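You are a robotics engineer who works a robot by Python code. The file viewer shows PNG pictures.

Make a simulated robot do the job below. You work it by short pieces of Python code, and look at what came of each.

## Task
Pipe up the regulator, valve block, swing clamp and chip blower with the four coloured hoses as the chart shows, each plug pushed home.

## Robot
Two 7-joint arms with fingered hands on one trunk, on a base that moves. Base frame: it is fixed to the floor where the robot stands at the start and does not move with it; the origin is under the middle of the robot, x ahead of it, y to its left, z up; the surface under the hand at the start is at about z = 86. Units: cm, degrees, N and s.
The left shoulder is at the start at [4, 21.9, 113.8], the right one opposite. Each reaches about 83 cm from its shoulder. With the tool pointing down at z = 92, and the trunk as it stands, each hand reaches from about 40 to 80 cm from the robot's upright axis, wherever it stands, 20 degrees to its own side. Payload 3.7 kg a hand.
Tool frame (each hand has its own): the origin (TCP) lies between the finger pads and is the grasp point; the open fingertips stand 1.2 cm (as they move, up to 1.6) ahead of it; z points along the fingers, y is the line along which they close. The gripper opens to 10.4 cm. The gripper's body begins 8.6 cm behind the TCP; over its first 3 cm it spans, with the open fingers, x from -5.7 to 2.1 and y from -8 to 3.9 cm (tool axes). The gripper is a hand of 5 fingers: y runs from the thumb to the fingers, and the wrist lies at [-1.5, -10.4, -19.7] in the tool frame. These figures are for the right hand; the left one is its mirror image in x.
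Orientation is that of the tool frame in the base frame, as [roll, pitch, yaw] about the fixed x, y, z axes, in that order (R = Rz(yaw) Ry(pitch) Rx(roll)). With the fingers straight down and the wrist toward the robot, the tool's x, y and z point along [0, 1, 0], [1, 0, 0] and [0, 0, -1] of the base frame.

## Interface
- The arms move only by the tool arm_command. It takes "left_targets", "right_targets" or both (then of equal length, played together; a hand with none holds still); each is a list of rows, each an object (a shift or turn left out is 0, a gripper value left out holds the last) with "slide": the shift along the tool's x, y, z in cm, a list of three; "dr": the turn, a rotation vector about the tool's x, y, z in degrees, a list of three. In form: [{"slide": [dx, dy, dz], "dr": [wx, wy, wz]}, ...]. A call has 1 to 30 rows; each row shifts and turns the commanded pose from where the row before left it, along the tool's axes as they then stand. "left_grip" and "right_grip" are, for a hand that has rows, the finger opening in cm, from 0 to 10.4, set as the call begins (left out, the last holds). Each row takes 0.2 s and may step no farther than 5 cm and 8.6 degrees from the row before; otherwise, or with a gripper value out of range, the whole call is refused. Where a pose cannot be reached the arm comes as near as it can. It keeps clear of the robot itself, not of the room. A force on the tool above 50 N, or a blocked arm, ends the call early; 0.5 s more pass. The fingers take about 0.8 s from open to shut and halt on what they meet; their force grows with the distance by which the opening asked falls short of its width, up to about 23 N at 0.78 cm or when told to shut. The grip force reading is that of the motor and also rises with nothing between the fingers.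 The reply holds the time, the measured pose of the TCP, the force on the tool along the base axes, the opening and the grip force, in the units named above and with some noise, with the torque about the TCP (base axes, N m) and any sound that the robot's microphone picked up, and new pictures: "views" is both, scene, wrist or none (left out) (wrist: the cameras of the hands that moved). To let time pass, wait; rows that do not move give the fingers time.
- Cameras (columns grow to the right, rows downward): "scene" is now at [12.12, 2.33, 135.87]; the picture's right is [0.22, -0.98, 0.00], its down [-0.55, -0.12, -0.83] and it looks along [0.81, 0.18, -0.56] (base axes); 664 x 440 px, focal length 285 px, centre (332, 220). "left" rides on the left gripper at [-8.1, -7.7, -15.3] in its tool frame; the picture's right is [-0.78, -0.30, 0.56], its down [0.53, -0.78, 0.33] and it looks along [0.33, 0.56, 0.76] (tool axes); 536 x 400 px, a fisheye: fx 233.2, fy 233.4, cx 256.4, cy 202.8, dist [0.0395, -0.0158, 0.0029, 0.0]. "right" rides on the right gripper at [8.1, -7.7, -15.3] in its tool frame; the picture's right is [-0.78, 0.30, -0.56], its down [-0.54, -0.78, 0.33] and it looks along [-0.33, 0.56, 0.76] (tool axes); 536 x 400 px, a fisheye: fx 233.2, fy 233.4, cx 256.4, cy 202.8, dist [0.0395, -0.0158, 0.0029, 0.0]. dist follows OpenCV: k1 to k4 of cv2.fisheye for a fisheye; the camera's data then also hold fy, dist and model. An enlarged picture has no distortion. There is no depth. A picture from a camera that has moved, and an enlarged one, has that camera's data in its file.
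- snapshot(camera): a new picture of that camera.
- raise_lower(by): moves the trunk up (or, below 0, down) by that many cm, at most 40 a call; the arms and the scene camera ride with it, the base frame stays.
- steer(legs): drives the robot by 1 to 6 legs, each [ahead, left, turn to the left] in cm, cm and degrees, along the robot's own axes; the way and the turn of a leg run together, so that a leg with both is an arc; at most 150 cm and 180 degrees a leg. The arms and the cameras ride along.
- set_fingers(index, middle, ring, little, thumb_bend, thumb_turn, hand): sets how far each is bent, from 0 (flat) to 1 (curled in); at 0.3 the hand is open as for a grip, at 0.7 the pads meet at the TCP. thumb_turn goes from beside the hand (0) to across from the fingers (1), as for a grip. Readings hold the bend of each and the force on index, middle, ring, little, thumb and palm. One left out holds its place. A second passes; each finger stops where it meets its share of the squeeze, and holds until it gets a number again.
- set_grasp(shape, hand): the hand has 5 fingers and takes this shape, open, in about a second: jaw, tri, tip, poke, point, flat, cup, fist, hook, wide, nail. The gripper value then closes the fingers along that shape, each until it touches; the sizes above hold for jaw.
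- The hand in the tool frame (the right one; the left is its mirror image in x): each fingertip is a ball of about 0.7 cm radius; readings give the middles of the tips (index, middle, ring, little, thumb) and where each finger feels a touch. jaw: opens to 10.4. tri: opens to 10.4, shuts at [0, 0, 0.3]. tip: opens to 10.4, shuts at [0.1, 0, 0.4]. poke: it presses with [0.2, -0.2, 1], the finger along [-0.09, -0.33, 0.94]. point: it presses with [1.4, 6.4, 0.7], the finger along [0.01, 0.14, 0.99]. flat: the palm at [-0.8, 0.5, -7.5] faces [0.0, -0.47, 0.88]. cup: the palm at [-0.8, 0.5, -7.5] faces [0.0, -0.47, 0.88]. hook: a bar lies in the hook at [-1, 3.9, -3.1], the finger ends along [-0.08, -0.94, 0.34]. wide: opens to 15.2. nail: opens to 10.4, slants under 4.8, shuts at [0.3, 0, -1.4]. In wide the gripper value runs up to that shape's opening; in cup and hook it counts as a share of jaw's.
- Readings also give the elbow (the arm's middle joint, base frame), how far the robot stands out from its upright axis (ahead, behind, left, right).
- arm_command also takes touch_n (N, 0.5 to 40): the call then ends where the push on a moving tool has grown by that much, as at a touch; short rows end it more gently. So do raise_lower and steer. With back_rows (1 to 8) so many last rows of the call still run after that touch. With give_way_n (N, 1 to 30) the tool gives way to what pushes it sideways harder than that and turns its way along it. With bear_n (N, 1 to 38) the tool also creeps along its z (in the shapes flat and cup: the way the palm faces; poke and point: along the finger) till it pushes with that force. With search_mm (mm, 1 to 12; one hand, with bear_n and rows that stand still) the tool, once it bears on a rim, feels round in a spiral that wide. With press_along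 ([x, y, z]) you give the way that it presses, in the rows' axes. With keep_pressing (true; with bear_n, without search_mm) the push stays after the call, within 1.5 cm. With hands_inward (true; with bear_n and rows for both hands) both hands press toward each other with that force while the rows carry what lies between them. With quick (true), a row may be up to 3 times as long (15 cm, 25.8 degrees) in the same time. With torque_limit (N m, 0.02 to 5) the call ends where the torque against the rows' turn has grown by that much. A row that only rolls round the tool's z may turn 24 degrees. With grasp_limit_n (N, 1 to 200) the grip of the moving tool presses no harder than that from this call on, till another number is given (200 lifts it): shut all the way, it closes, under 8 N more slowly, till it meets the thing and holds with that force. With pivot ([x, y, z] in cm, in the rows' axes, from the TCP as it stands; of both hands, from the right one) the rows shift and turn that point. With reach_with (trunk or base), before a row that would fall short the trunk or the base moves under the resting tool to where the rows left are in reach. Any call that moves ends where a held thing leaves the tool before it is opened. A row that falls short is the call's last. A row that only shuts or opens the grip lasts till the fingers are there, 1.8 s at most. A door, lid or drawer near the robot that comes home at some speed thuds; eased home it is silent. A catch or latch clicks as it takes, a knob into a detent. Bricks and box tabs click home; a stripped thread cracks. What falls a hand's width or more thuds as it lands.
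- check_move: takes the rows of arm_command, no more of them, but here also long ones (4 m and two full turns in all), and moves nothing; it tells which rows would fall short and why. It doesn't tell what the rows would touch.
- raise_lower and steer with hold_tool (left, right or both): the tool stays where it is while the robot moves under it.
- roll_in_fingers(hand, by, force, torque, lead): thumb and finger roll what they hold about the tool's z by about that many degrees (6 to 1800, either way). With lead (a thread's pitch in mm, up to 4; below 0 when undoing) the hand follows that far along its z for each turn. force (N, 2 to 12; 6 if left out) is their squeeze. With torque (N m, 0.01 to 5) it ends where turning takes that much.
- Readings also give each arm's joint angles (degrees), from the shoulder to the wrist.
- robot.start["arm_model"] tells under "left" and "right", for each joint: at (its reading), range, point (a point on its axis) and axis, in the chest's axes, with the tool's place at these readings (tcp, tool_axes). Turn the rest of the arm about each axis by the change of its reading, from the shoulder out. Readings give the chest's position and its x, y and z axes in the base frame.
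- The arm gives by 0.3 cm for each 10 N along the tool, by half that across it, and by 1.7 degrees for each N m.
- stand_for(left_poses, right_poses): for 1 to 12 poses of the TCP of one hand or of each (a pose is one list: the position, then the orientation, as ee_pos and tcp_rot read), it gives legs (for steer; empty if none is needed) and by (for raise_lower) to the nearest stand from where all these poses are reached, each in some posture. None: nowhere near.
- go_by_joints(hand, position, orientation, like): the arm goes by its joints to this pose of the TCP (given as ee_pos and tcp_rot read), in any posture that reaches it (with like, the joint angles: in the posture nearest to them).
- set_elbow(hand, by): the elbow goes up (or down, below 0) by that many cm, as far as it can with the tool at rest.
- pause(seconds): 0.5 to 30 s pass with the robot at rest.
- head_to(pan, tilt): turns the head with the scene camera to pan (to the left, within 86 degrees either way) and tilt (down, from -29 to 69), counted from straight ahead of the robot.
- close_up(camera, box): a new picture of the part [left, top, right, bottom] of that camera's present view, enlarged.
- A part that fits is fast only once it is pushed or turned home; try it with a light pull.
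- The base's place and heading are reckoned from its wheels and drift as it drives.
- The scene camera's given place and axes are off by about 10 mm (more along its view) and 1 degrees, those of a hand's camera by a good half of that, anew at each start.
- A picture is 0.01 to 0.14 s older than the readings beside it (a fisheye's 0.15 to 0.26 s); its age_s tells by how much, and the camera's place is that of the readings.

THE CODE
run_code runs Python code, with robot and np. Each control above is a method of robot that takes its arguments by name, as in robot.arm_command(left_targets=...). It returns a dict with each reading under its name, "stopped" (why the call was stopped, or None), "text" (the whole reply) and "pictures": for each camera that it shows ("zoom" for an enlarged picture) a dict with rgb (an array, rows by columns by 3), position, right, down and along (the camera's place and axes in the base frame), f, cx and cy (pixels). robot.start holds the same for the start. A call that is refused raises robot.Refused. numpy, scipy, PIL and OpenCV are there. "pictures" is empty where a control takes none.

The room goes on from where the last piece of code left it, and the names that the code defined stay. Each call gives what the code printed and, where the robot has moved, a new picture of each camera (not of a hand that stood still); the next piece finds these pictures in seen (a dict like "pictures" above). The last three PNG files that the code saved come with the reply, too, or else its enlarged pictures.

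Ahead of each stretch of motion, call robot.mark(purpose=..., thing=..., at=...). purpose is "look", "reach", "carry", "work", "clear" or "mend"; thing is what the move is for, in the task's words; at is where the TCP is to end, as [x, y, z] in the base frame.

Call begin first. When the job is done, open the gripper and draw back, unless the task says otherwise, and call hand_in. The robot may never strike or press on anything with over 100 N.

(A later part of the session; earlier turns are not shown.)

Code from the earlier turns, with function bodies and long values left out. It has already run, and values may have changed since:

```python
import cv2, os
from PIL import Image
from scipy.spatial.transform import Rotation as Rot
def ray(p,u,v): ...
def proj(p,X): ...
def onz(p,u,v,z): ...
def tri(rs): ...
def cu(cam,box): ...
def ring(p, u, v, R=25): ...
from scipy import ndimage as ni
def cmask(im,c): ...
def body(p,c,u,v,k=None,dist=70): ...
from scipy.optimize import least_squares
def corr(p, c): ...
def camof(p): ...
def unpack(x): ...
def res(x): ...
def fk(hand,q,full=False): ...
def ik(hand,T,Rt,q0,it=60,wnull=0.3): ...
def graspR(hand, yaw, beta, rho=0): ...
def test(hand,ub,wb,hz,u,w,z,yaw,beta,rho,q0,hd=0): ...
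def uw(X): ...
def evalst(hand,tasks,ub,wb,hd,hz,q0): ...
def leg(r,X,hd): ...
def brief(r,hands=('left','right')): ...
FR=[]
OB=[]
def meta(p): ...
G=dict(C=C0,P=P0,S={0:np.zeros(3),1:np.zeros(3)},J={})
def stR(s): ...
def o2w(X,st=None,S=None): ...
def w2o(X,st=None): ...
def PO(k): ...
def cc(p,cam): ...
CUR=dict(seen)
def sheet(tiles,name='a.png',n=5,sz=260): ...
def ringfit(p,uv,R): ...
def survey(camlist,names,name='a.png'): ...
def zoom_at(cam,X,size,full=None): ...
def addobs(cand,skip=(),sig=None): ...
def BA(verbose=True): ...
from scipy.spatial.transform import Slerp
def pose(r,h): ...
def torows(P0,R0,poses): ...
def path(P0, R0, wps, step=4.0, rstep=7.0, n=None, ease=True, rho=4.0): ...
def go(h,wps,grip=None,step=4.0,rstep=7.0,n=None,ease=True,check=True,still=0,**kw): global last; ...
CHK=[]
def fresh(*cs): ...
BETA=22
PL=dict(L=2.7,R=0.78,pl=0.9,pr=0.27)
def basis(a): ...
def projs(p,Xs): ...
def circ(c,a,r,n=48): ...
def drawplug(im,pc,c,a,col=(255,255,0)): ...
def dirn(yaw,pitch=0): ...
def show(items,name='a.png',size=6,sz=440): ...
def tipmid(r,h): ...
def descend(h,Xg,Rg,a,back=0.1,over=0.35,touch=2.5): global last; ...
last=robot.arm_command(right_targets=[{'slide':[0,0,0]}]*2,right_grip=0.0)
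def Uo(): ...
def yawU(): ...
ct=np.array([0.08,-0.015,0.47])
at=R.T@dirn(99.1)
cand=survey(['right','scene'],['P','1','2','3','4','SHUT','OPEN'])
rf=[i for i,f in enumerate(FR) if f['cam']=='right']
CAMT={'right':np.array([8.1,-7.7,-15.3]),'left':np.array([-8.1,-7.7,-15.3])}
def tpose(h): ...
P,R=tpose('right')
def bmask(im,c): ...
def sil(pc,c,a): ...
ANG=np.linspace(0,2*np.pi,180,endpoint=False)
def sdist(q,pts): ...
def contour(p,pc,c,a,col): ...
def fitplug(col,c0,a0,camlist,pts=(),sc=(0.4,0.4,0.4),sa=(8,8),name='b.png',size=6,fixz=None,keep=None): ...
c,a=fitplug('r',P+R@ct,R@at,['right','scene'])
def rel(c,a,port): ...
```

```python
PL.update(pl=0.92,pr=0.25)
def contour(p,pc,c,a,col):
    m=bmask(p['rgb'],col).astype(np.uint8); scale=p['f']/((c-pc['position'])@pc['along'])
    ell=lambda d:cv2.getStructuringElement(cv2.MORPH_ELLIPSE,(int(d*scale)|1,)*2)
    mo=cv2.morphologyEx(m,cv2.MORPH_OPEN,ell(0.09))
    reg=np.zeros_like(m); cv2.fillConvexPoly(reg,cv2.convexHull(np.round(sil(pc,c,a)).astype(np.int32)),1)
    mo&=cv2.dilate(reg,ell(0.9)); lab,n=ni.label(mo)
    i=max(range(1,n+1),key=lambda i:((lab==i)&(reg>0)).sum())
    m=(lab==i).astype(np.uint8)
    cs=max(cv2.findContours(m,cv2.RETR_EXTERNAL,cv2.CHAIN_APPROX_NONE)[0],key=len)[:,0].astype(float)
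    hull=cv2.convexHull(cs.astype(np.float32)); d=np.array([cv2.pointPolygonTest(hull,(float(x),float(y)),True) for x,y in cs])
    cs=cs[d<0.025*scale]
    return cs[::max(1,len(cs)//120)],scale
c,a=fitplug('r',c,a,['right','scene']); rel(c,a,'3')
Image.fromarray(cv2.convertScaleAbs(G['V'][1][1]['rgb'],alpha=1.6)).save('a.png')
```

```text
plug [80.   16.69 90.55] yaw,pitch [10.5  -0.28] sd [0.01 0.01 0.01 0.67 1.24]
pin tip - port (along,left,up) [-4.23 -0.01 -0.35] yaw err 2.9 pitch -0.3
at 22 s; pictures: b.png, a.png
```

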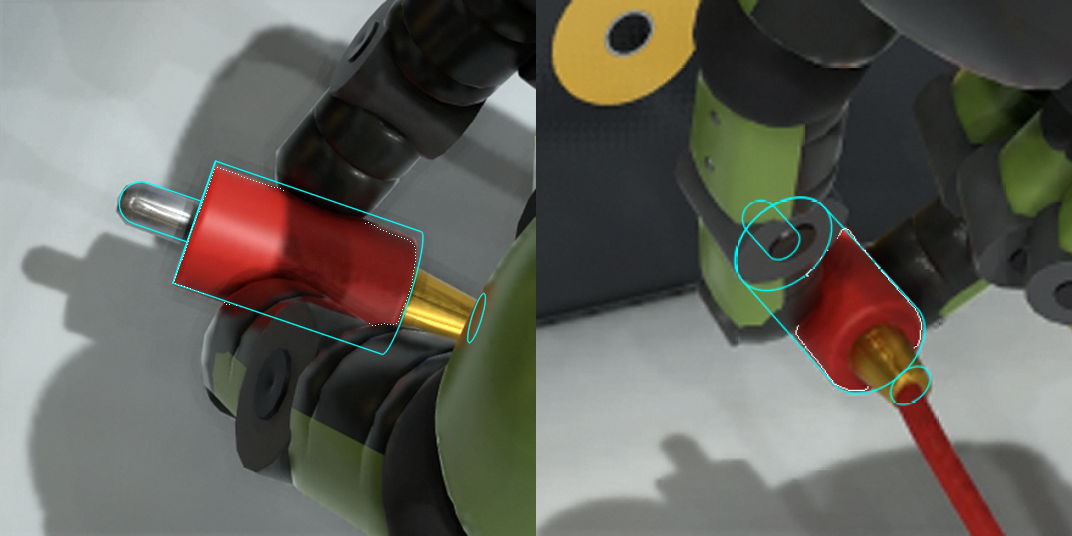

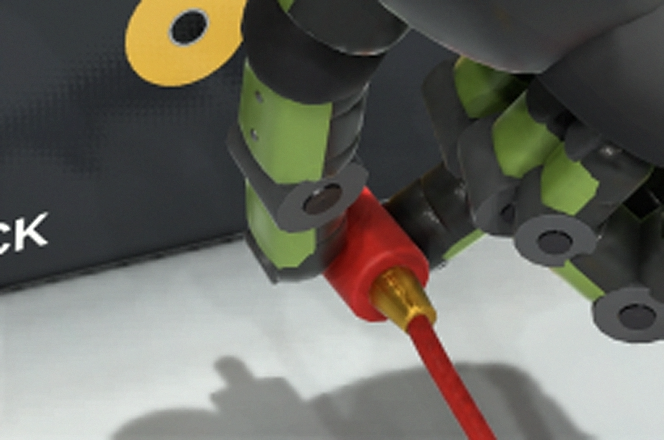

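```python
def aimpose(h,c,a,port,gap,dz=0,dw=0,gain=1.0):
    P,R=pose(last,h); u=Uo(); w=np.cross([0,0,1],u)
    ax=np.cross(a,u); ang=np.arcsin(np.linalg.norm(ax))*gain; dR=Rot.from_rotvec(ax/np.linalg.norm(ax)*ang).as_matrix()
    tip=c+a*(PL['L']/2+PL['pl']); T=PO(port)-u*gap+[0,0,dz]+w*dw
    return T-dR@(tip-P),dR@R
P,R=tpose('right'); CT=R.T@(c-P); AT=R.T@a
T,RT=aimpose('right',c,a,'3',0.5,dz=-0.05,gain=0.85)
robot.mark(purpose='carry',thing='left plug of the red hose to block port 3',at=[float(v) for v in T])
go('right',[(T,RT)],n=5)
fresh('scene','right'); P,R=tpose('right')
c,a=fitplug('r',P+R@CT,R@AT,['right','scene'],sc=(.15,.15,.15),sa=(3,3),size=7); rel(c,a,'3')
def drawring(im,pc,port,col=(255,0,255)):
    for rr in (1.15,0.3): cv2.polylines(im,[np.round(projs(pc,circ(PO(port),Uo(),rr))*16).astype(np.int32)],True,col,1,cv2.LINE_AA,4)
def both(c,a,port,camlist,name='b.png',size=7):
    tiles=[]
    for cam in camlist:
        p=zoom_at(cam,c+a*1.2,size); pc=cc(p,cam); im=cv2.convertScaleAbs(p['rgb'],alpha=1.5); raw=im.copy()
        drawplug(im,pc,c,a,(0,255,255)); drawring(im,pc,port); tiles+=[im,raw]
    sheet(tiles[0::2]+tiles[1::2],name,len(camlist),520)
both(c,a,'3',['right','scene'])
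```

```text
rows 5 miss [ 0.07 -0.09 -0.08] [0.25 0.14 0.11]
t 23.4 stopped None base [12.26, 40.3, 16.9] chest [12.26, 40.27, 113.73]
right [83.47, 17.13, 91.51] [-166.8, -21.5, 0.5] F [-0.1, 0.0, -0.6] T [-0.03, 0.02, 0.03] w 1.13 gf 10.1 q [98.8, 47.6, -110.3, 72.2, -112.3, 80.1, -40.1]
   tips [[0.11, 1.02, 0.39], [-0.77, -0.23, -5.9], [-2.52, -0.53, -6.48], [-3.64, -0.48, -7.14], [0.09, -1.21, 0.27]] ff [7.9, 0.1, 0.0, 0.1, 8.3, 0.0]
  >> right_touch: [[-0.01, 0.64, 0.54], -, -, -, [0.07, -0.72, 0.4]]
  >> right joints allow a turn about the tool's z of: [60.0, -160.0]
plug [83.64 17.32 90.83] yaw,pitch [5.83 0.25] sd [0.01 0.01 0.01 0.51 0.91]
pin tip - port (along,left,up) [-0.54 -0.05 -0.04] yaw err -1.7 pitch 0.2
at 24 s; pictures: scene, right, b.png
```

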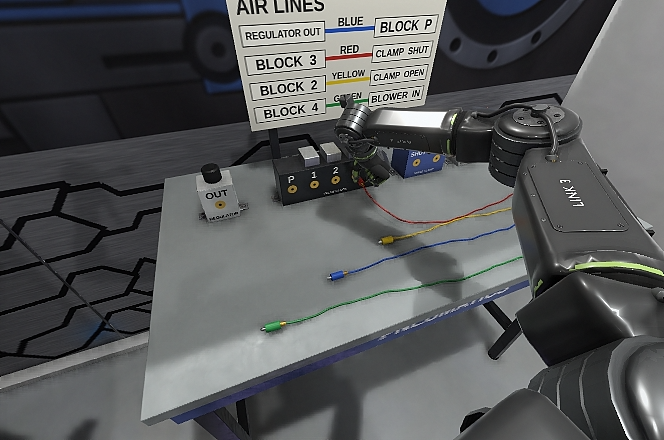

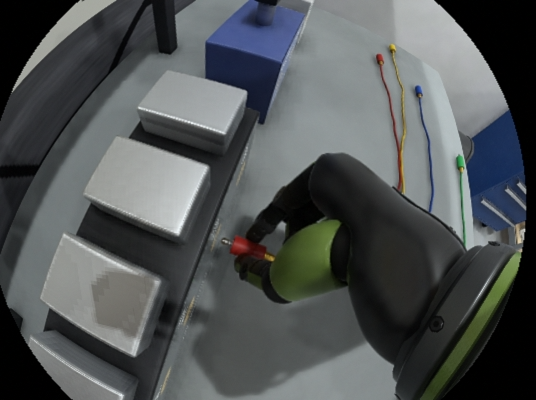

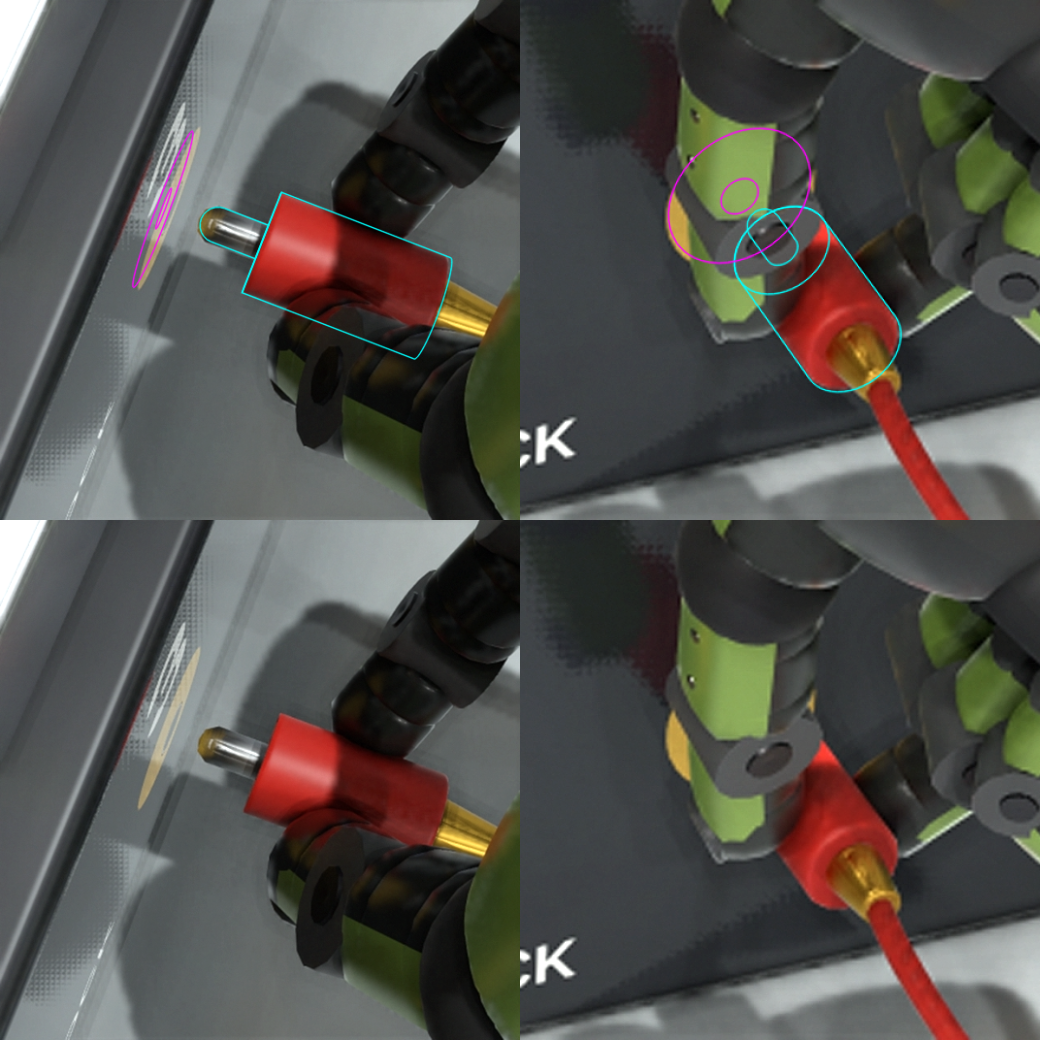

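```python
def push(h,dist,step=0.15,touch=8,side=np.zeros(3),still=0,**kw):
    global last
    P0,R0=pose(last,h); u=Uo(); n=int(np.ceil(abs(dist)/step))
    ps=[(P0+u*dist*(i+1)/n+np.array(side)*min(1,(i+1)/2),R0) for i in range(n)]
    if touch: kw['touch_n']=touch
    last=robot.arm_command(**{h+'_targets':torows(P0,R0,ps)+[{'slide':[0,0,0]}]*still},**kw)
    brief(last,(h,)); d=pose(last,h)[0]-P0; F=np.array(last[h+'_force']); w=np.cross([0,0,1],u)
    print('went',np.array([d@u,d@w,d[2]]),'F',np.array([F@u,F@w,F[2]]))
def look(h,col,port,camlist=None,size=7):
    global c,a
    camlist=camlist or [h,'scene']
    fresh(*set(camlist+[h])); P,R=tpose(h)
    c,a=fitplug(col,P+R@CT,R@AT,camlist,sc=(.3,.3,.15),sa=(4,4),size=size); rel(c,a,port); print('in tool',R.T@(c-P),R.T@a,'was',CT,AT)
    both(c,a,port,camlist)
P,R=tpose('right'); CT=R.T@(c-P); AT=R.T@a
robot.mark(purpose='work',thing='left plug of the red hose into block port 3',at=[float(v) for v in pose(last,'right')[0]+Uo()*1.45])
push('right',1.8,side=0.04*np.cross([0,0,1],Uo()))
look('right','r','3')
```

```text
t 26.1 stopped stopped in row 10 (right hand): the force on the tool changed by as much as was asked; the commanded pose now lies on the row's line, as far along as the tool got base [12.26, 40.3, 17.0] chest [12.17, 40.18, 113.66]
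right [84.42, 17.43, 91.33] [-167.0, -21.2, 0.5] F [-3.3, -1.2, 0.7] T [0.02, 0.0, 0.0] w 0.95 gf 23.3 q [98.0, 45.5, -109.9, 67.9, -111.5, 79.6, -42.1]
   tips [[0.11, 1.02, 0.39], [-0.87, -0.33, -5.94], [-2.52, -0.53, -6.48], [-3.64, -0.48, -7.14], [-0.03, -1.05, 0.27]] ff [19.1, 0.0, 0.0, 0.1, 19.5, 0.1]
  >> right_touch: [[0.01, 0.79, 0.52], -, -, -, [0.06, -0.55, 0.38]]
  >> right joints allow a turn about the tool's z of: [50.0, -180.0]
  >> stopped in row 10 (right hand): the force on the tool changed by as much as was asked; the commanded pose now lies on the row's line, as far along as the tool got
went [ 0.98  0.17 -0.18] F [-3.43 -0.76  0.7 ]
plug [84.43 17.4  90.75] yaw,pitch [8.27 2.69] sd [0.01 0.01 0.01 0.45 0.73]
pin tip - port (along,left,up) [ 0.25  0.02 -0.03] yaw err 0.7 pitch 2.7
in tool [-0.2   0.04  0.63] [ 0.94 -0.06  0.34] was [-0.12 -0.09  0.63] [ 0.93 -0.01  0.37]
at 26 s; pictures: scene, right, b.png
```

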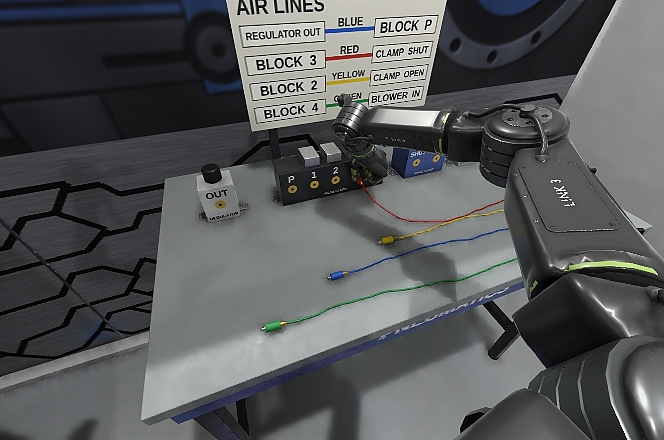

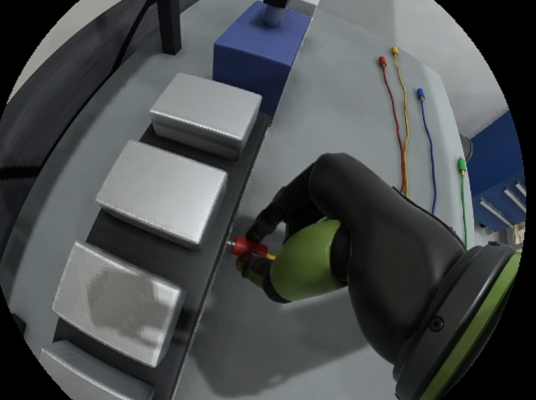

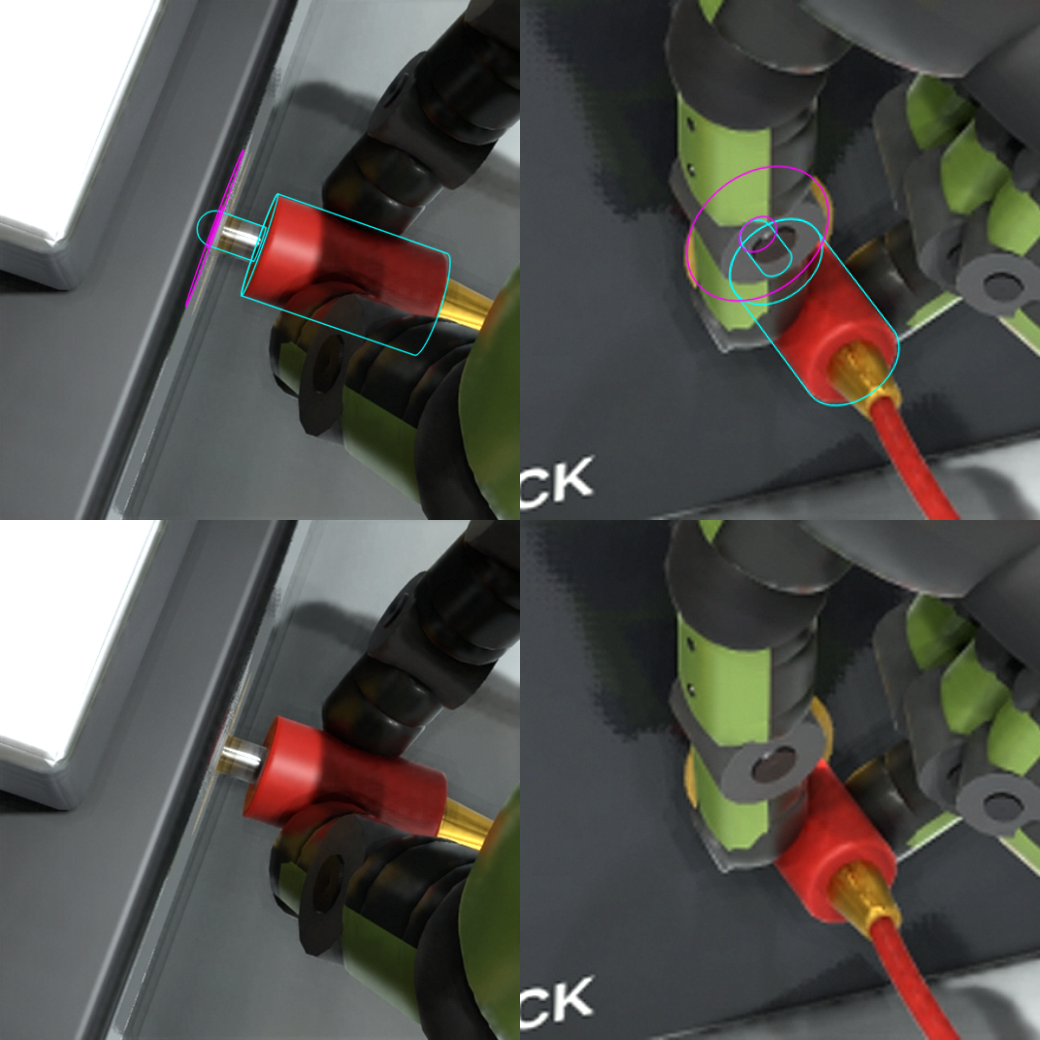

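```python
push('right',1.2,step=0.12,touch=13,side=[0,0,0.14])
look('right','r','3')
```

```text
t 28.2 stopped None base [12.25, 40.3, 16.9] chest [11.96, 40.28, 113.78]
right [85.01, 17.41, 91.77] [-167.1, -20.8, 0.3] F [-14.5, -2.0, 0.9] T [0.03, 0.06, 0.0] w 0.95 gf 23.1 q [97.4, 43.5, -109.6, 63.9, -110.6, 79.4, -44.2]
   tips [[0.11, 1.02, 0.39], [-0.87, -0.33, -5.94], [-2.52, -0.53, -6.48], [-3.64, -0.48, -7.14], [-0.07, -1.08, 0.23]] ff [19.0, 0.0, 0.1, 0.0, 20.2, 0.0]
  >> right_touch: [[0.07, 0.81, 0.55], -, -, -, [-0.08, -0.64, 0.36]]
  >> right joints allow a turn about the tool's z of: [40.0, -110.0]
  >> heard: snap
went [ 0.58 -0.1   0.44] F [-14.64  -0.07   0.9 ]
plug [84.72 17.53 91.06] yaw,pitch [ 7.16 -2.89] sd [0.01 0.01 0.01 0.6  0.97]
pin tip - port (along,left,up) [0.55 0.06 0.06] yaw err -0.4 pitch -2.9
in tool [-0.44 -0.06  0.41] [ 0.91 -0.03  0.42] was [-0.12 -0.09  0.63] [ 0.93 -0.01  0.37]
at 28 s; pictures: scene, right, b.png
```

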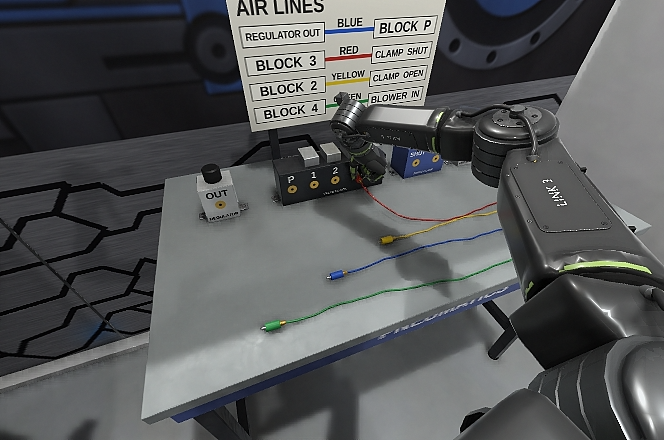

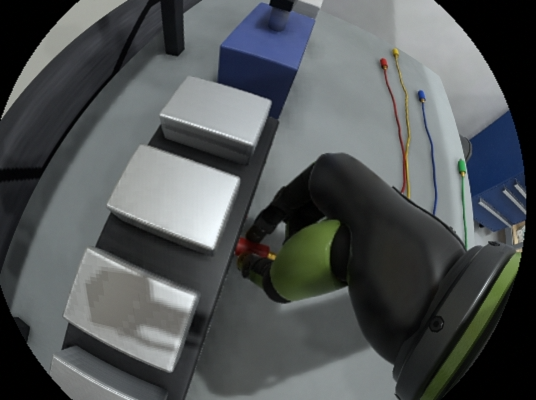

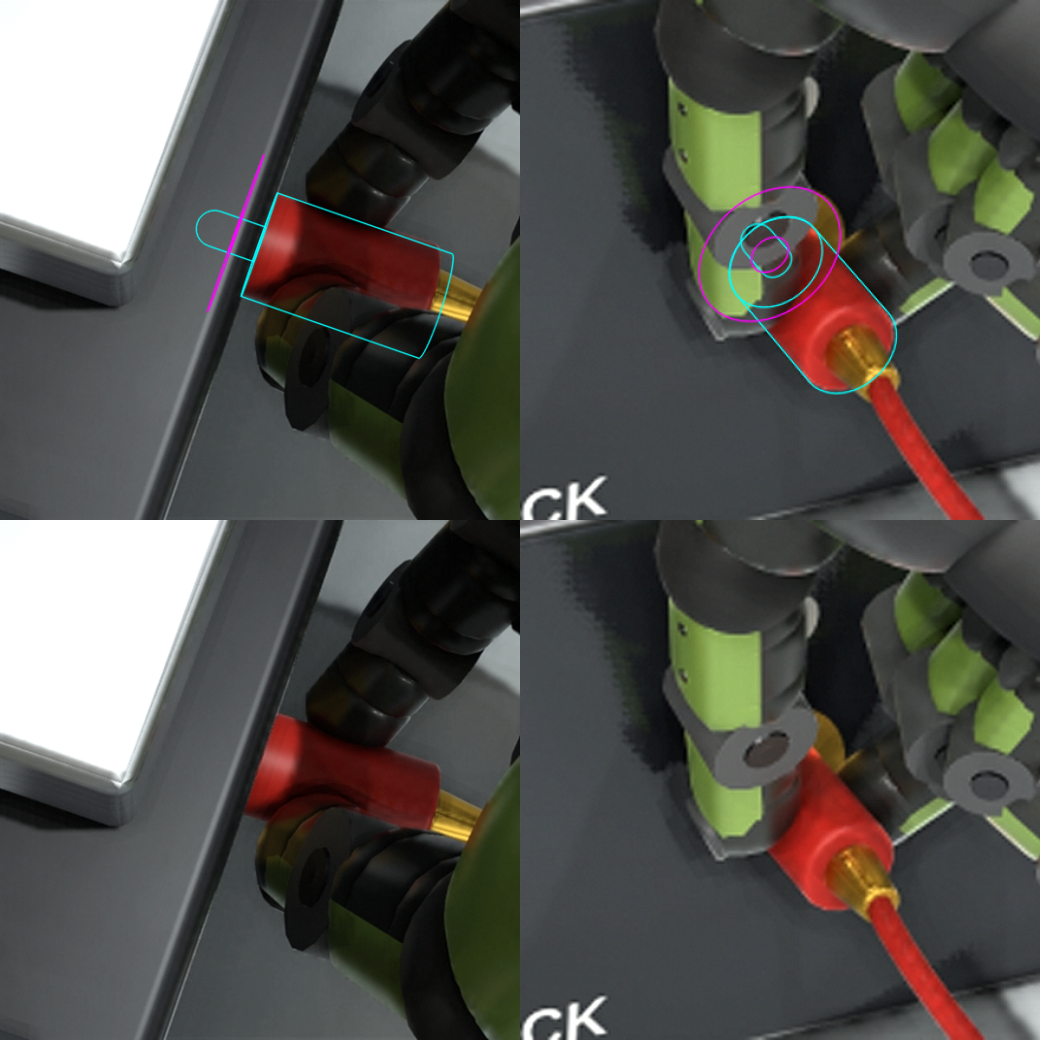

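```python
push('right',-0.7,step=0.24,touch=None,still=2)
```

```text
t 29.3 stopped None base [12.27, 40.3, 17.0] chest [12.25, 40.35, 113.79]
right [84.84, 17.48, 91.66] [-167.0, -21.2, 0.4] F [-3.6, -1.5, 0.4] T [0.02, 0.0, 0.01] w 0.95 gf 23.7 q [97.7, 44.5, -109.6, 66.0, -111.2, 79.5, -43.1]
   tips [[0.11, 1.02, 0.39], [-0.87, -0.33, -5.94], [-2.52, -0.53, -6.48], [-3.64, -0.48, -7.14], [0.09, -1.08, 0.22]] ff [19.5, 0.0, 0.0, 0.0, 18.5, 0.0]
  >> left_mean force: [0.08, 0.03, 0.01]
  >> right_mean force: [-4.29, -1.84, 0.67]
  >> right_touch: [[-0.03, 0.72, 0.52], -, -, -, [0.06, -0.6, 0.4]]
  >> right joints allow a turn about the tool's z of: [40.0, -180.0]
went [-0.16  0.09 -0.11] F [-3.77 -1.01  0.4 ]
at 29 s; pictures: scene
```

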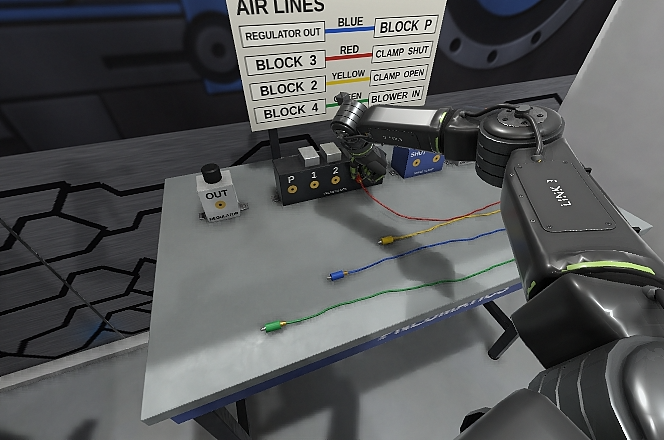

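```python
push('right',-0.52,step=0.26,touch=None,still=2)
look('right','r','3')
```

```text
t 30.2 stopped None base [12.27, 40.3, 17.0] chest [12.34, 40.19, 113.71]
right [84.73, 17.6, 91.58] [-167.0, -21.4, 0.6] F [4.1, -0.3, -1.6] T [0.0, -0.03, 0.09] w 0.97 gf 23.2 q [98.1, 45.4, -109.7, 67.9, -111.7, 79.7, -42.2]
   tips [[0.13, 1.14, 0.33], [-0.87, -0.33, -5.94], [-2.52, -0.53, -6.48], [-3.64, -0.48, -7.14], [0.27, -1.11, 0.16]] ff [17.9, 0.0, 0.0, 0.0, 17.2, 0.0]
  >> left_mean force: [0.33, -0.03, 0.2]
  >> right_mean force: [3.58, -0.05, -1.09]
  >> right_touch: [[0.12, 0.65, 0.39], -, -, -, [0.23, -0.63, 0.35]]
  >> right joints allow a turn about the tool's z of: [50.0, -180.0]
went [-0.09  0.13 -0.08] F [ 4.02 -0.84 -1.6 ]
plug [84.81 17.69 91.02] yaw,pitch [ 2.7  -1.56] sd [0.01 0.01 0.01 0.5  0.93]
pin tip - port (along,left,up) [0.66 0.04 0.08] yaw err -4.9 pitch -1.6
in tool [-0.03 -0.11  0.63] [0.92 0.05 0.39] was [-0.12 -0.09  0.63] [ 0.93 -0.01  0.37]
at 30 s; pictures: scene, b.png
```

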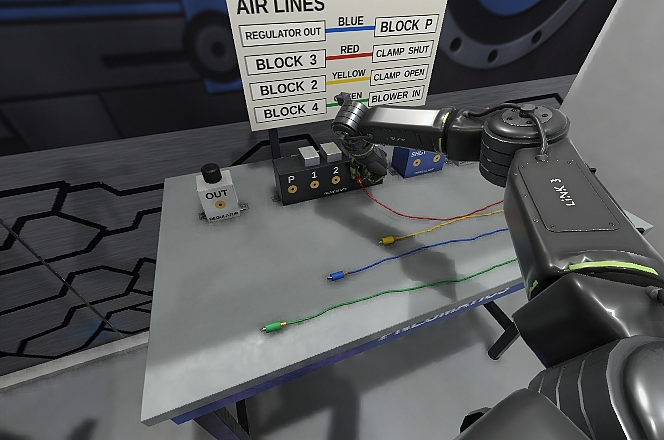

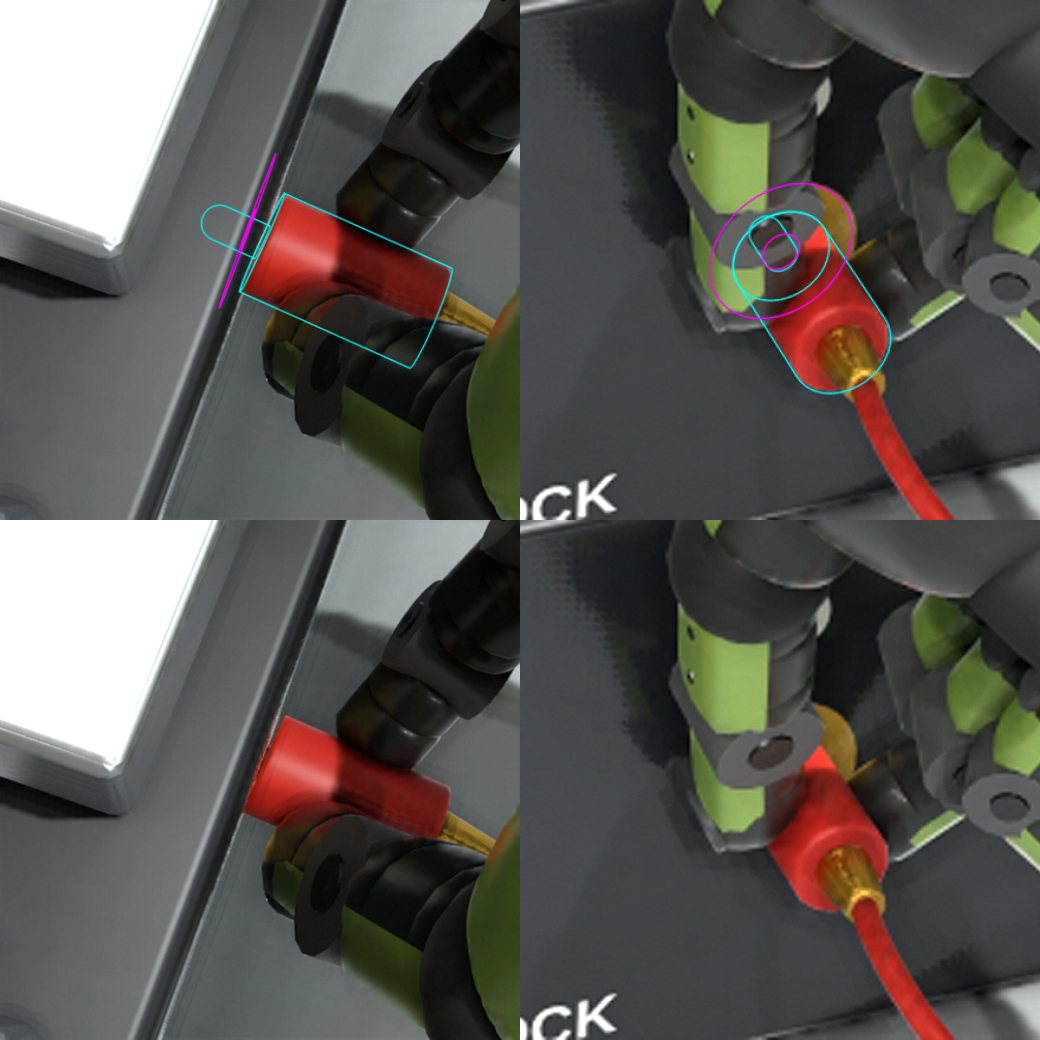

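```python
ZP_=86.82
def fitlying(col,c0,yaw0,camlist,name='b.png',size=7,it=2):
    c=np.array([c0[0],c0[1],ZP_]);a=dirn(yaw0)
    for i in range(it): c,a=fitplug(col,np.r_[c[:2],ZP_],dirn(np.degrees(np.arctan2(a[1],a[0]))),camlist,sc=(1,1,0.02),sa=(15,0.3),name=name,size=size)
    return c,np.degrees(np.arctan2(a[1],a[0]))
print(PO('yL'))
cy,yy=fitlying('y',PO('yL'),98,['scene'])
Image.fromarray(zoom_at('scene',cy+[3,-8,0],30)['rgb']).save('a.png')
```

```text
[64.95 16.33 86.84]
plug [64.77 16.44 86.82] yaw,pitch [95.56  0.  ] sd [0.02 0.02 0.02 0.58 0.3 ]
plug [64.77 16.44 86.82] yaw,pitch [95.63 -0.  ] sd [0.02 0.02 0.02 0.57 0.3 ]
at 30 s; pictures: b.png, a.png
```

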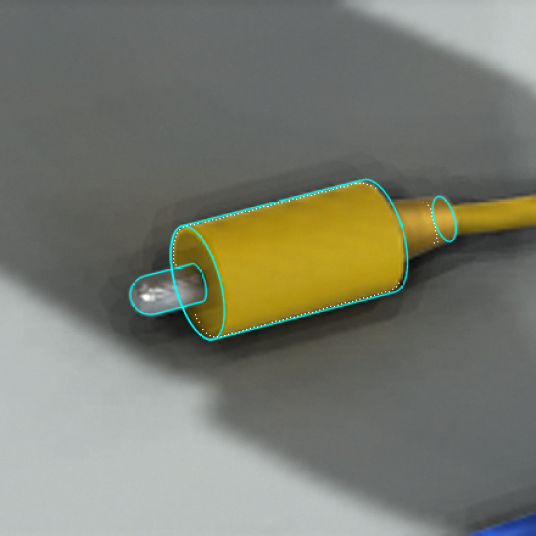

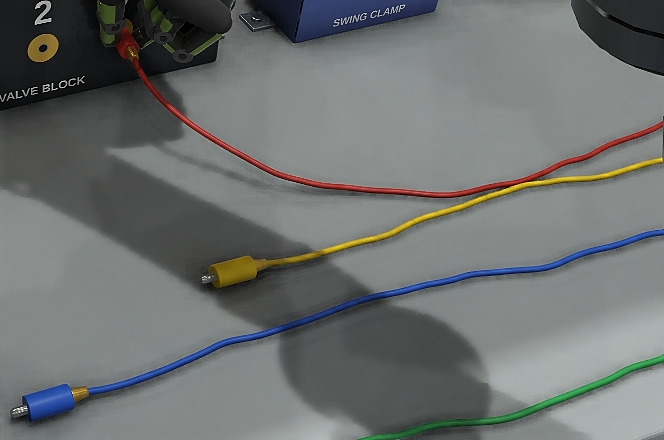

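```python
def release(h,grip=3.0):
    global last
    last=robot.arm_command(**{h+'_targets':[{'slide':[0,0,0]}],h+'_grip':grip})
def hop(h,Xg,Rg,height=3.0,zmid=95.5,thing='',thing0=''):
    P,R=pose(last,h); u=Uo()
    robot.mark(purpose='clear',thing=thing0,at=[float(v) for v in P-u*2+[0,0,3]])
    release(h)
    P,R=pose(last,h); pre=Xg+[0,0,0.4+height]
    mid=Slerp([0,1],Rot.from_matrix(np.array([R,Rg])))
    wps=[(P-u*2+[0,0,3],R),((P+pre)/2*[1,1,0]+[0,0,zmid],mid(0.55).as_matrix()),(pre,Rg)]
    robot.mark(purpose='reach',thing=thing,at=[float(v) for v in Xg+[0,0,.4]])
    go(h,wps,step=3.5,rstep=7); print(CHK[-1][:200])
Rg=graspR('right',96.5,BETA)
hop('right',cy,Rg,thing='left plug of the yellow hose',thing0='left plug of the red hose')
fresh('scene','right')
cy,yy=fitlying('y',cy,yy,['right'])
cand=survey(['right'],['P','1','2','4'])
Image.fromarray(zoom_at('scene',PO('3'),12)['rgb']).save('c.png')
```

```text
rows 17 miss [-0.17 -0.3   0.12] [ 0.22 -0.16  0.12]
t 36.5 stopped None base [12.26, 40.3, 16.9] chest [12.06, 40.13, 113.75]
right [64.6, 16.14, 90.34] [179.8, -22.2, 96.7] F [0.0, 0.5, 0.2] T [0.02, -0.03, -0.01] w 3.18 gf 0.0 q [99.8, 94.6, -110.6, 115.4, -101.5, 38.2, -137.3]
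   tips [[0.03, 2.23, 0.4], [-0.86, -0.4, -4.72], [-2.54, -0.66, -5.48], [-3.63, -0.8, -6.22], [-0.01, -2.3, 0.27]] ff [0.0, 0.0, 0.1, 0.0, 0.0, 0.0]
  >> right joints allow a turn about the tool's z of: [330.0, -10.0]
every row is in reach
right fingertips at the last pose, as now bent (base frame): [[66.7, 16.7, 89.8], [64.4, 13.6, 94.3], [64.3, 11.8, 94.5], [64.4, 10.4, 94.6], [62.2, 16.1, 89.9]]
plug [64.71 16.25 86.82] yaw,pitch [96.48  0.02] sd [0.01 0.01 0.02 0.47 0.3 ]
plug [64.71 16.25 86.82] yaw,pitch [96.39 -0.  ] sd [0.01 0.01 0.02 0.48 0.3 ]
at 36 s; pictures: scene, right, b.png, a.png, c.png
```

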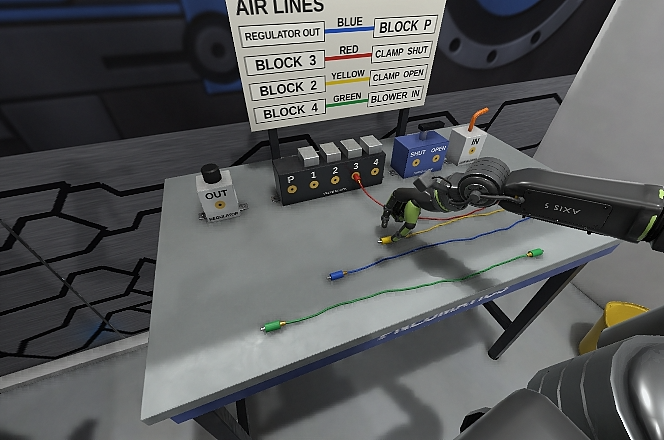

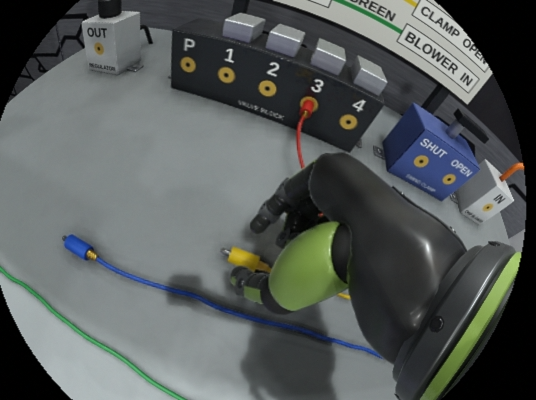

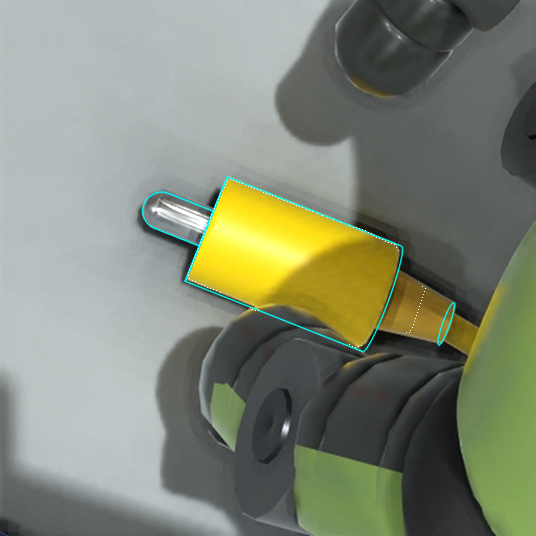

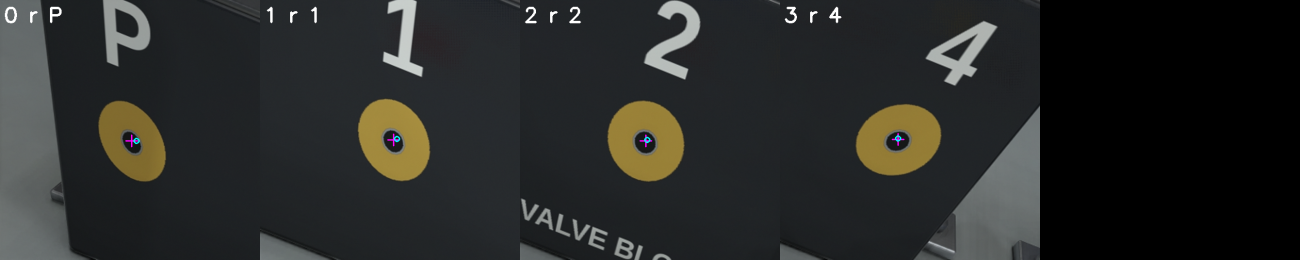

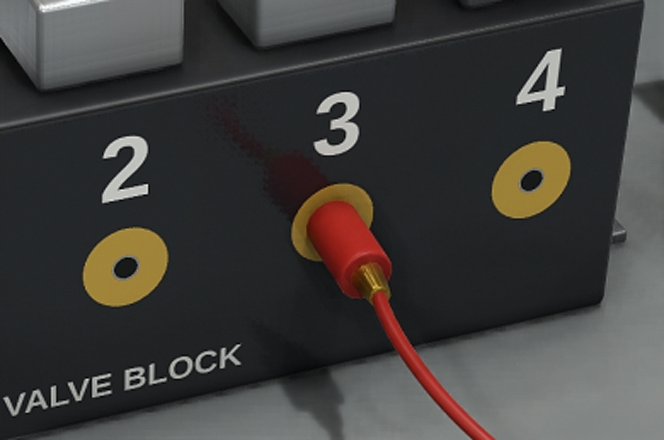

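```python
addobs(cand); BA(False)
CT0={'right':np.array([0.1,-0.1,0.6]),'left':np.array([-0.1,-0.05,0.6])}
def grab(h,c,yaw,ztcp=87.28,over=0.3,touch=2.0,close=True,beta=BETA):
    global last
    Rg=graspR(h,yaw,beta); P0,R0=pose(last,h); Pc,_=tpose(h)
    T=c-Rg@CT0[h]+(P0-Pc); T[2]=ztcp
    H=P0[2]-T[2]; hs=[];z=H
    while z>0.3:
        z-=min(1.0,max(0.15,(z-0.15)*0.5)); hs.append(z)
    while z>-over: z-=0.1; hs.append(z)
    sl=Slerp([0,1],Rot.from_matrix(np.array([R0,Rg]))); ps=[]
    for z in hs:
        f=min(1,(H-z)/max(H-1.5,0.1)); ps.append((np.r_[P0[:2]+(T[:2]-P0[:2])*f,T[2]+z],sl(f).as_matrix()))
    last=robot.arm_command(**{h+'_targets':torows(P0,R0,ps)},touch_n=touch)
    brief(last,(h,)); print('aim',T)
    if close and last['stopped'] and abs(last[h+'_ee_pos'][2]-ztcp)<0.4:
        last=robot.arm_command(**{h+'_targets':[{'slide':[0,0,0]}]*2,h+'_grip':0.0}); brief(last,(h,))
grab('right',cy,yy)
fresh('scene','right'); P,R=tpose('right')
c,a=fitplug('y',P+R@CT0['right'],dirn(yy),['right','scene']); print('in tool',R.T@(c-P),R.T@a)
```

```text
t 39.3 stopped stopped in row 10 (right hand): the force on the tool changed by as much as was asked; the commanded pose now lies on the row's line, as far along as the tool got base [12.26, 40.3, 16.9] chest [12.06, 40.14, 113.75]
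right [64.88, 15.96, 87.25] [179.9, -21.7, 96.5] F [0.0, 1.0, 1.1] T [0.01, 0.03, -0.01] w 3.19 gf 0.0 q [96.2, 92.7, -112.9, 113.0, -104.2, 33.0, -136.2]
   tips [[0.03, 2.23, 0.4], [-0.86, -0.4, -4.72], [-2.54, -0.66, -5.48], [-3.63, -0.8, -6.22], [-0.01, -2.3, 0.27]] ff [0.0, 0.0, 0.1, 0.0, 0.9, 0.0]
  >> right_touch: [-, -, -, -, [-0.57, -2.47, 1.13]]
  >> right joints allow a turn about the tool's z of: [330.0, 0.0]
  >> stopped in row 10 (right hand): the force on the tool changed by as much as was asked; the commanded pose now lies on the row's line, as far along as the tool got
aim [64.91 15.86 87.28]
t 40.8 stopped None base [12.26, 40.3, 16.9] chest [12.05, 40.14, 113.75]
right [64.87, 15.95, 87.25] [179.8, -21.7, 96.6] F [-0.2, 0.6, 1.0] T [0.0, 0.01, 0.0] w 0.86 gf 10.4 q [96.2, 92.8, -112.9, 113.1, -104.3, 32.9, -136.1]
   tips [[0.21, 1.13, 0.43], [-0.9, -0.3, -5.06], [-2.47, -0.7, -5.86], [-3.59, -0.81, -6.47], [0.06, -1.15, 0.34]] ff [11.1, 0.1, 0.1, 0.0, 11.4, 0.1]
  >> left_mean force: [0.32, 0.08, 0.11]
  >> right_mean force: [-0.5, -0.27, 1.95]
  >> right_touch: [[0.21, 0.73, 0.42], -, -, -, [0.07, -0.8, 0.37]]
  >> right joints allow a turn about the tool's z of: [330.0, 0.0]
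plug [64.91 16.24 86.44] yaw,pitch [100.18  -0.51] sd [0.02 0.01 0.02 0.93 1.17]
in tool [0.08 0.04 0.83] [ 0.92 -0.06  0.38]
at 41 s; pictures: scene, right, b.png
```

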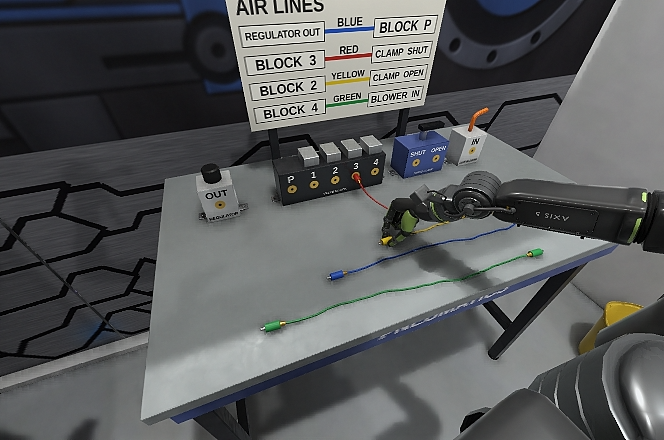

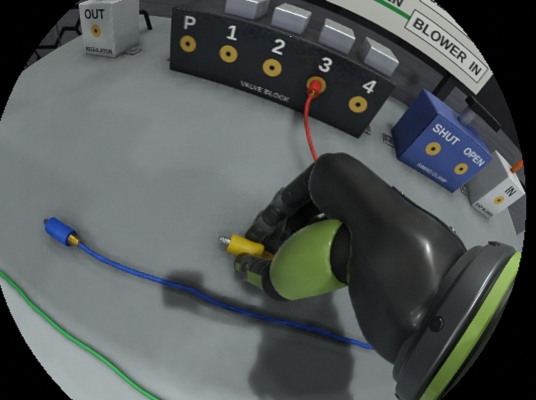

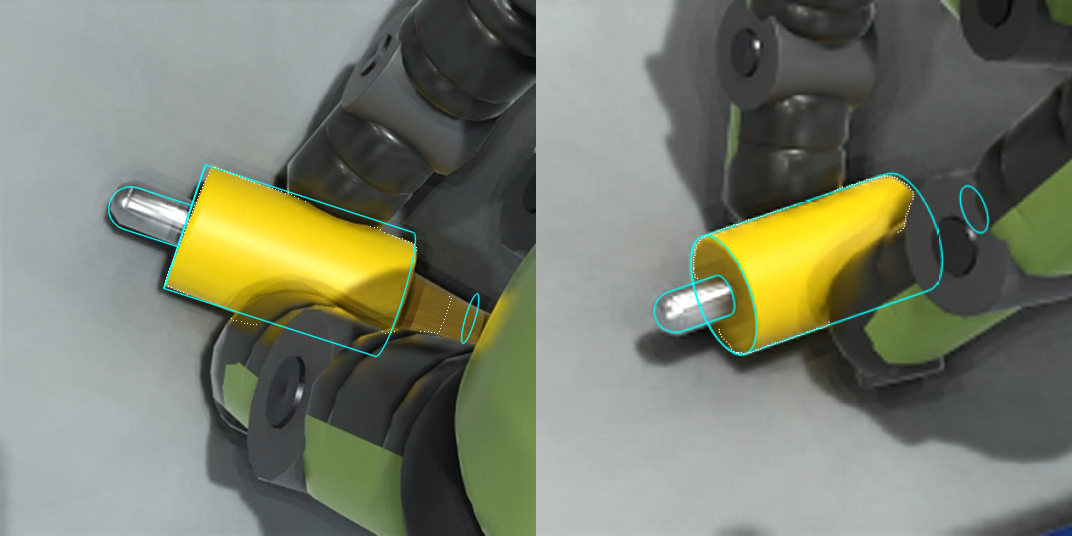

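```python
def carry(h,col,port,thing,rho=10,gap=4.0,via=None,lift=3.5,beta=BETA,step=3.0,zmid=93.5,camlist=None):
    global CT,AT,c,a
    P,R=pose(last,h); sx=1 if h=='right' else -1
    CT=CT0[h].copy(); AT=np.array([sx*np.cos(np.radians(beta)),0,np.sin(np.radians(beta))])
    Ri=graspR(h,yawU(),beta,rho); preI=PO(port)-Uo()*gap-Ri@(CT+AT*(PL['L']/2+PL['pl']))+[0,0,0.1]
    mid=Slerp([0,1],Rot.from_matrix(np.array([R,Ri])))
    if via is None: via=[((P+preI)/2*[1,1,0]-Uo()+[0,0,zmid],0.55)]
    wps=[(P+[0,0,lift],R)]+[(np.array(p),mid(f).as_matrix()) for p,f in via]+[(preI,Ri)]
    go(h,wps,step=step,rstep=6.5,check='only')
    if 'every row' not in CHK[-1]: return False
    robot.mark(purpose='carry',thing=thing,at=[float(v) for v in preI+Uo()*(gap-0.5)])
    go(h,wps,step=step,rstep=6.5,check=False); fresh('scene',h); return True
carry('right','y','2','left plug of the yellow hose to block port 2',rho=8)
cand=survey(['right','scene'],['P','1','2','4'])
P,R=tpose('right')
c,a=fitplug('y',P+R@CT,R@AT,['right','scene']); print('in tool',R.T@(c-P),R.T@a); rel(c,a,'2')
```

```text
17 every row is in reach
right fingertips at the last pose, as now bent (base frame): [[79.6, 21.5, 91.0], [76.5, 21.8, 95.8], [74.6, 22.0, 96.0], [73.4, 21.9, 96.2], [79.2, 23.7, 91.4]]
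rows 17 miss [-0.05  0.   -0.  ] [ 0.16  0.09 -0.31]
t 45.0 stopped None base [12.26, 40.3, 16.9] chest [12.15, 40.2, 113.47]
right [79.09, 22.51, 91.47] [-171.2, -21.7, 3.8] F [0.3, 0.1, 0.6] T [0.03, 0.02, -0.01] w 1.15 gf 10.1 q [95.9, 46.1, -104.4, 84.4, -118.4, 91.0, -31.2]
   tips [[0.16, 1.12, 0.46], [-0.96, -0.2, -5.89], [-2.42, -0.43, -6.68], [-3.75, -0.63, -7.05], [0.12, -1.34, 0.32]] ff [9.2, 0.0, 0.0, 0.0, 9.0, 0.0]
  >> right_touch: [[0.16, 0.75, 0.41], -, -, -, [0.12, -0.8, 0.39]]
  >> right joints allow a turn about the tool's z of: [220.0, -120.0]
plug [79.43 22.6  90.93] yaw,pitch [17.67 16.26] sd [0.01 0.01 0.02 1.45 2.37]
in tool [ 0.05 -0.04  0.47] [ 0.97 -0.21  0.12]
pin tip - port (along,left,up) [-4.15  0.26  0.67] yaw err 10.3 pitch 16.3
at 45 s; pictures: scene, right, a.png, b.png
```

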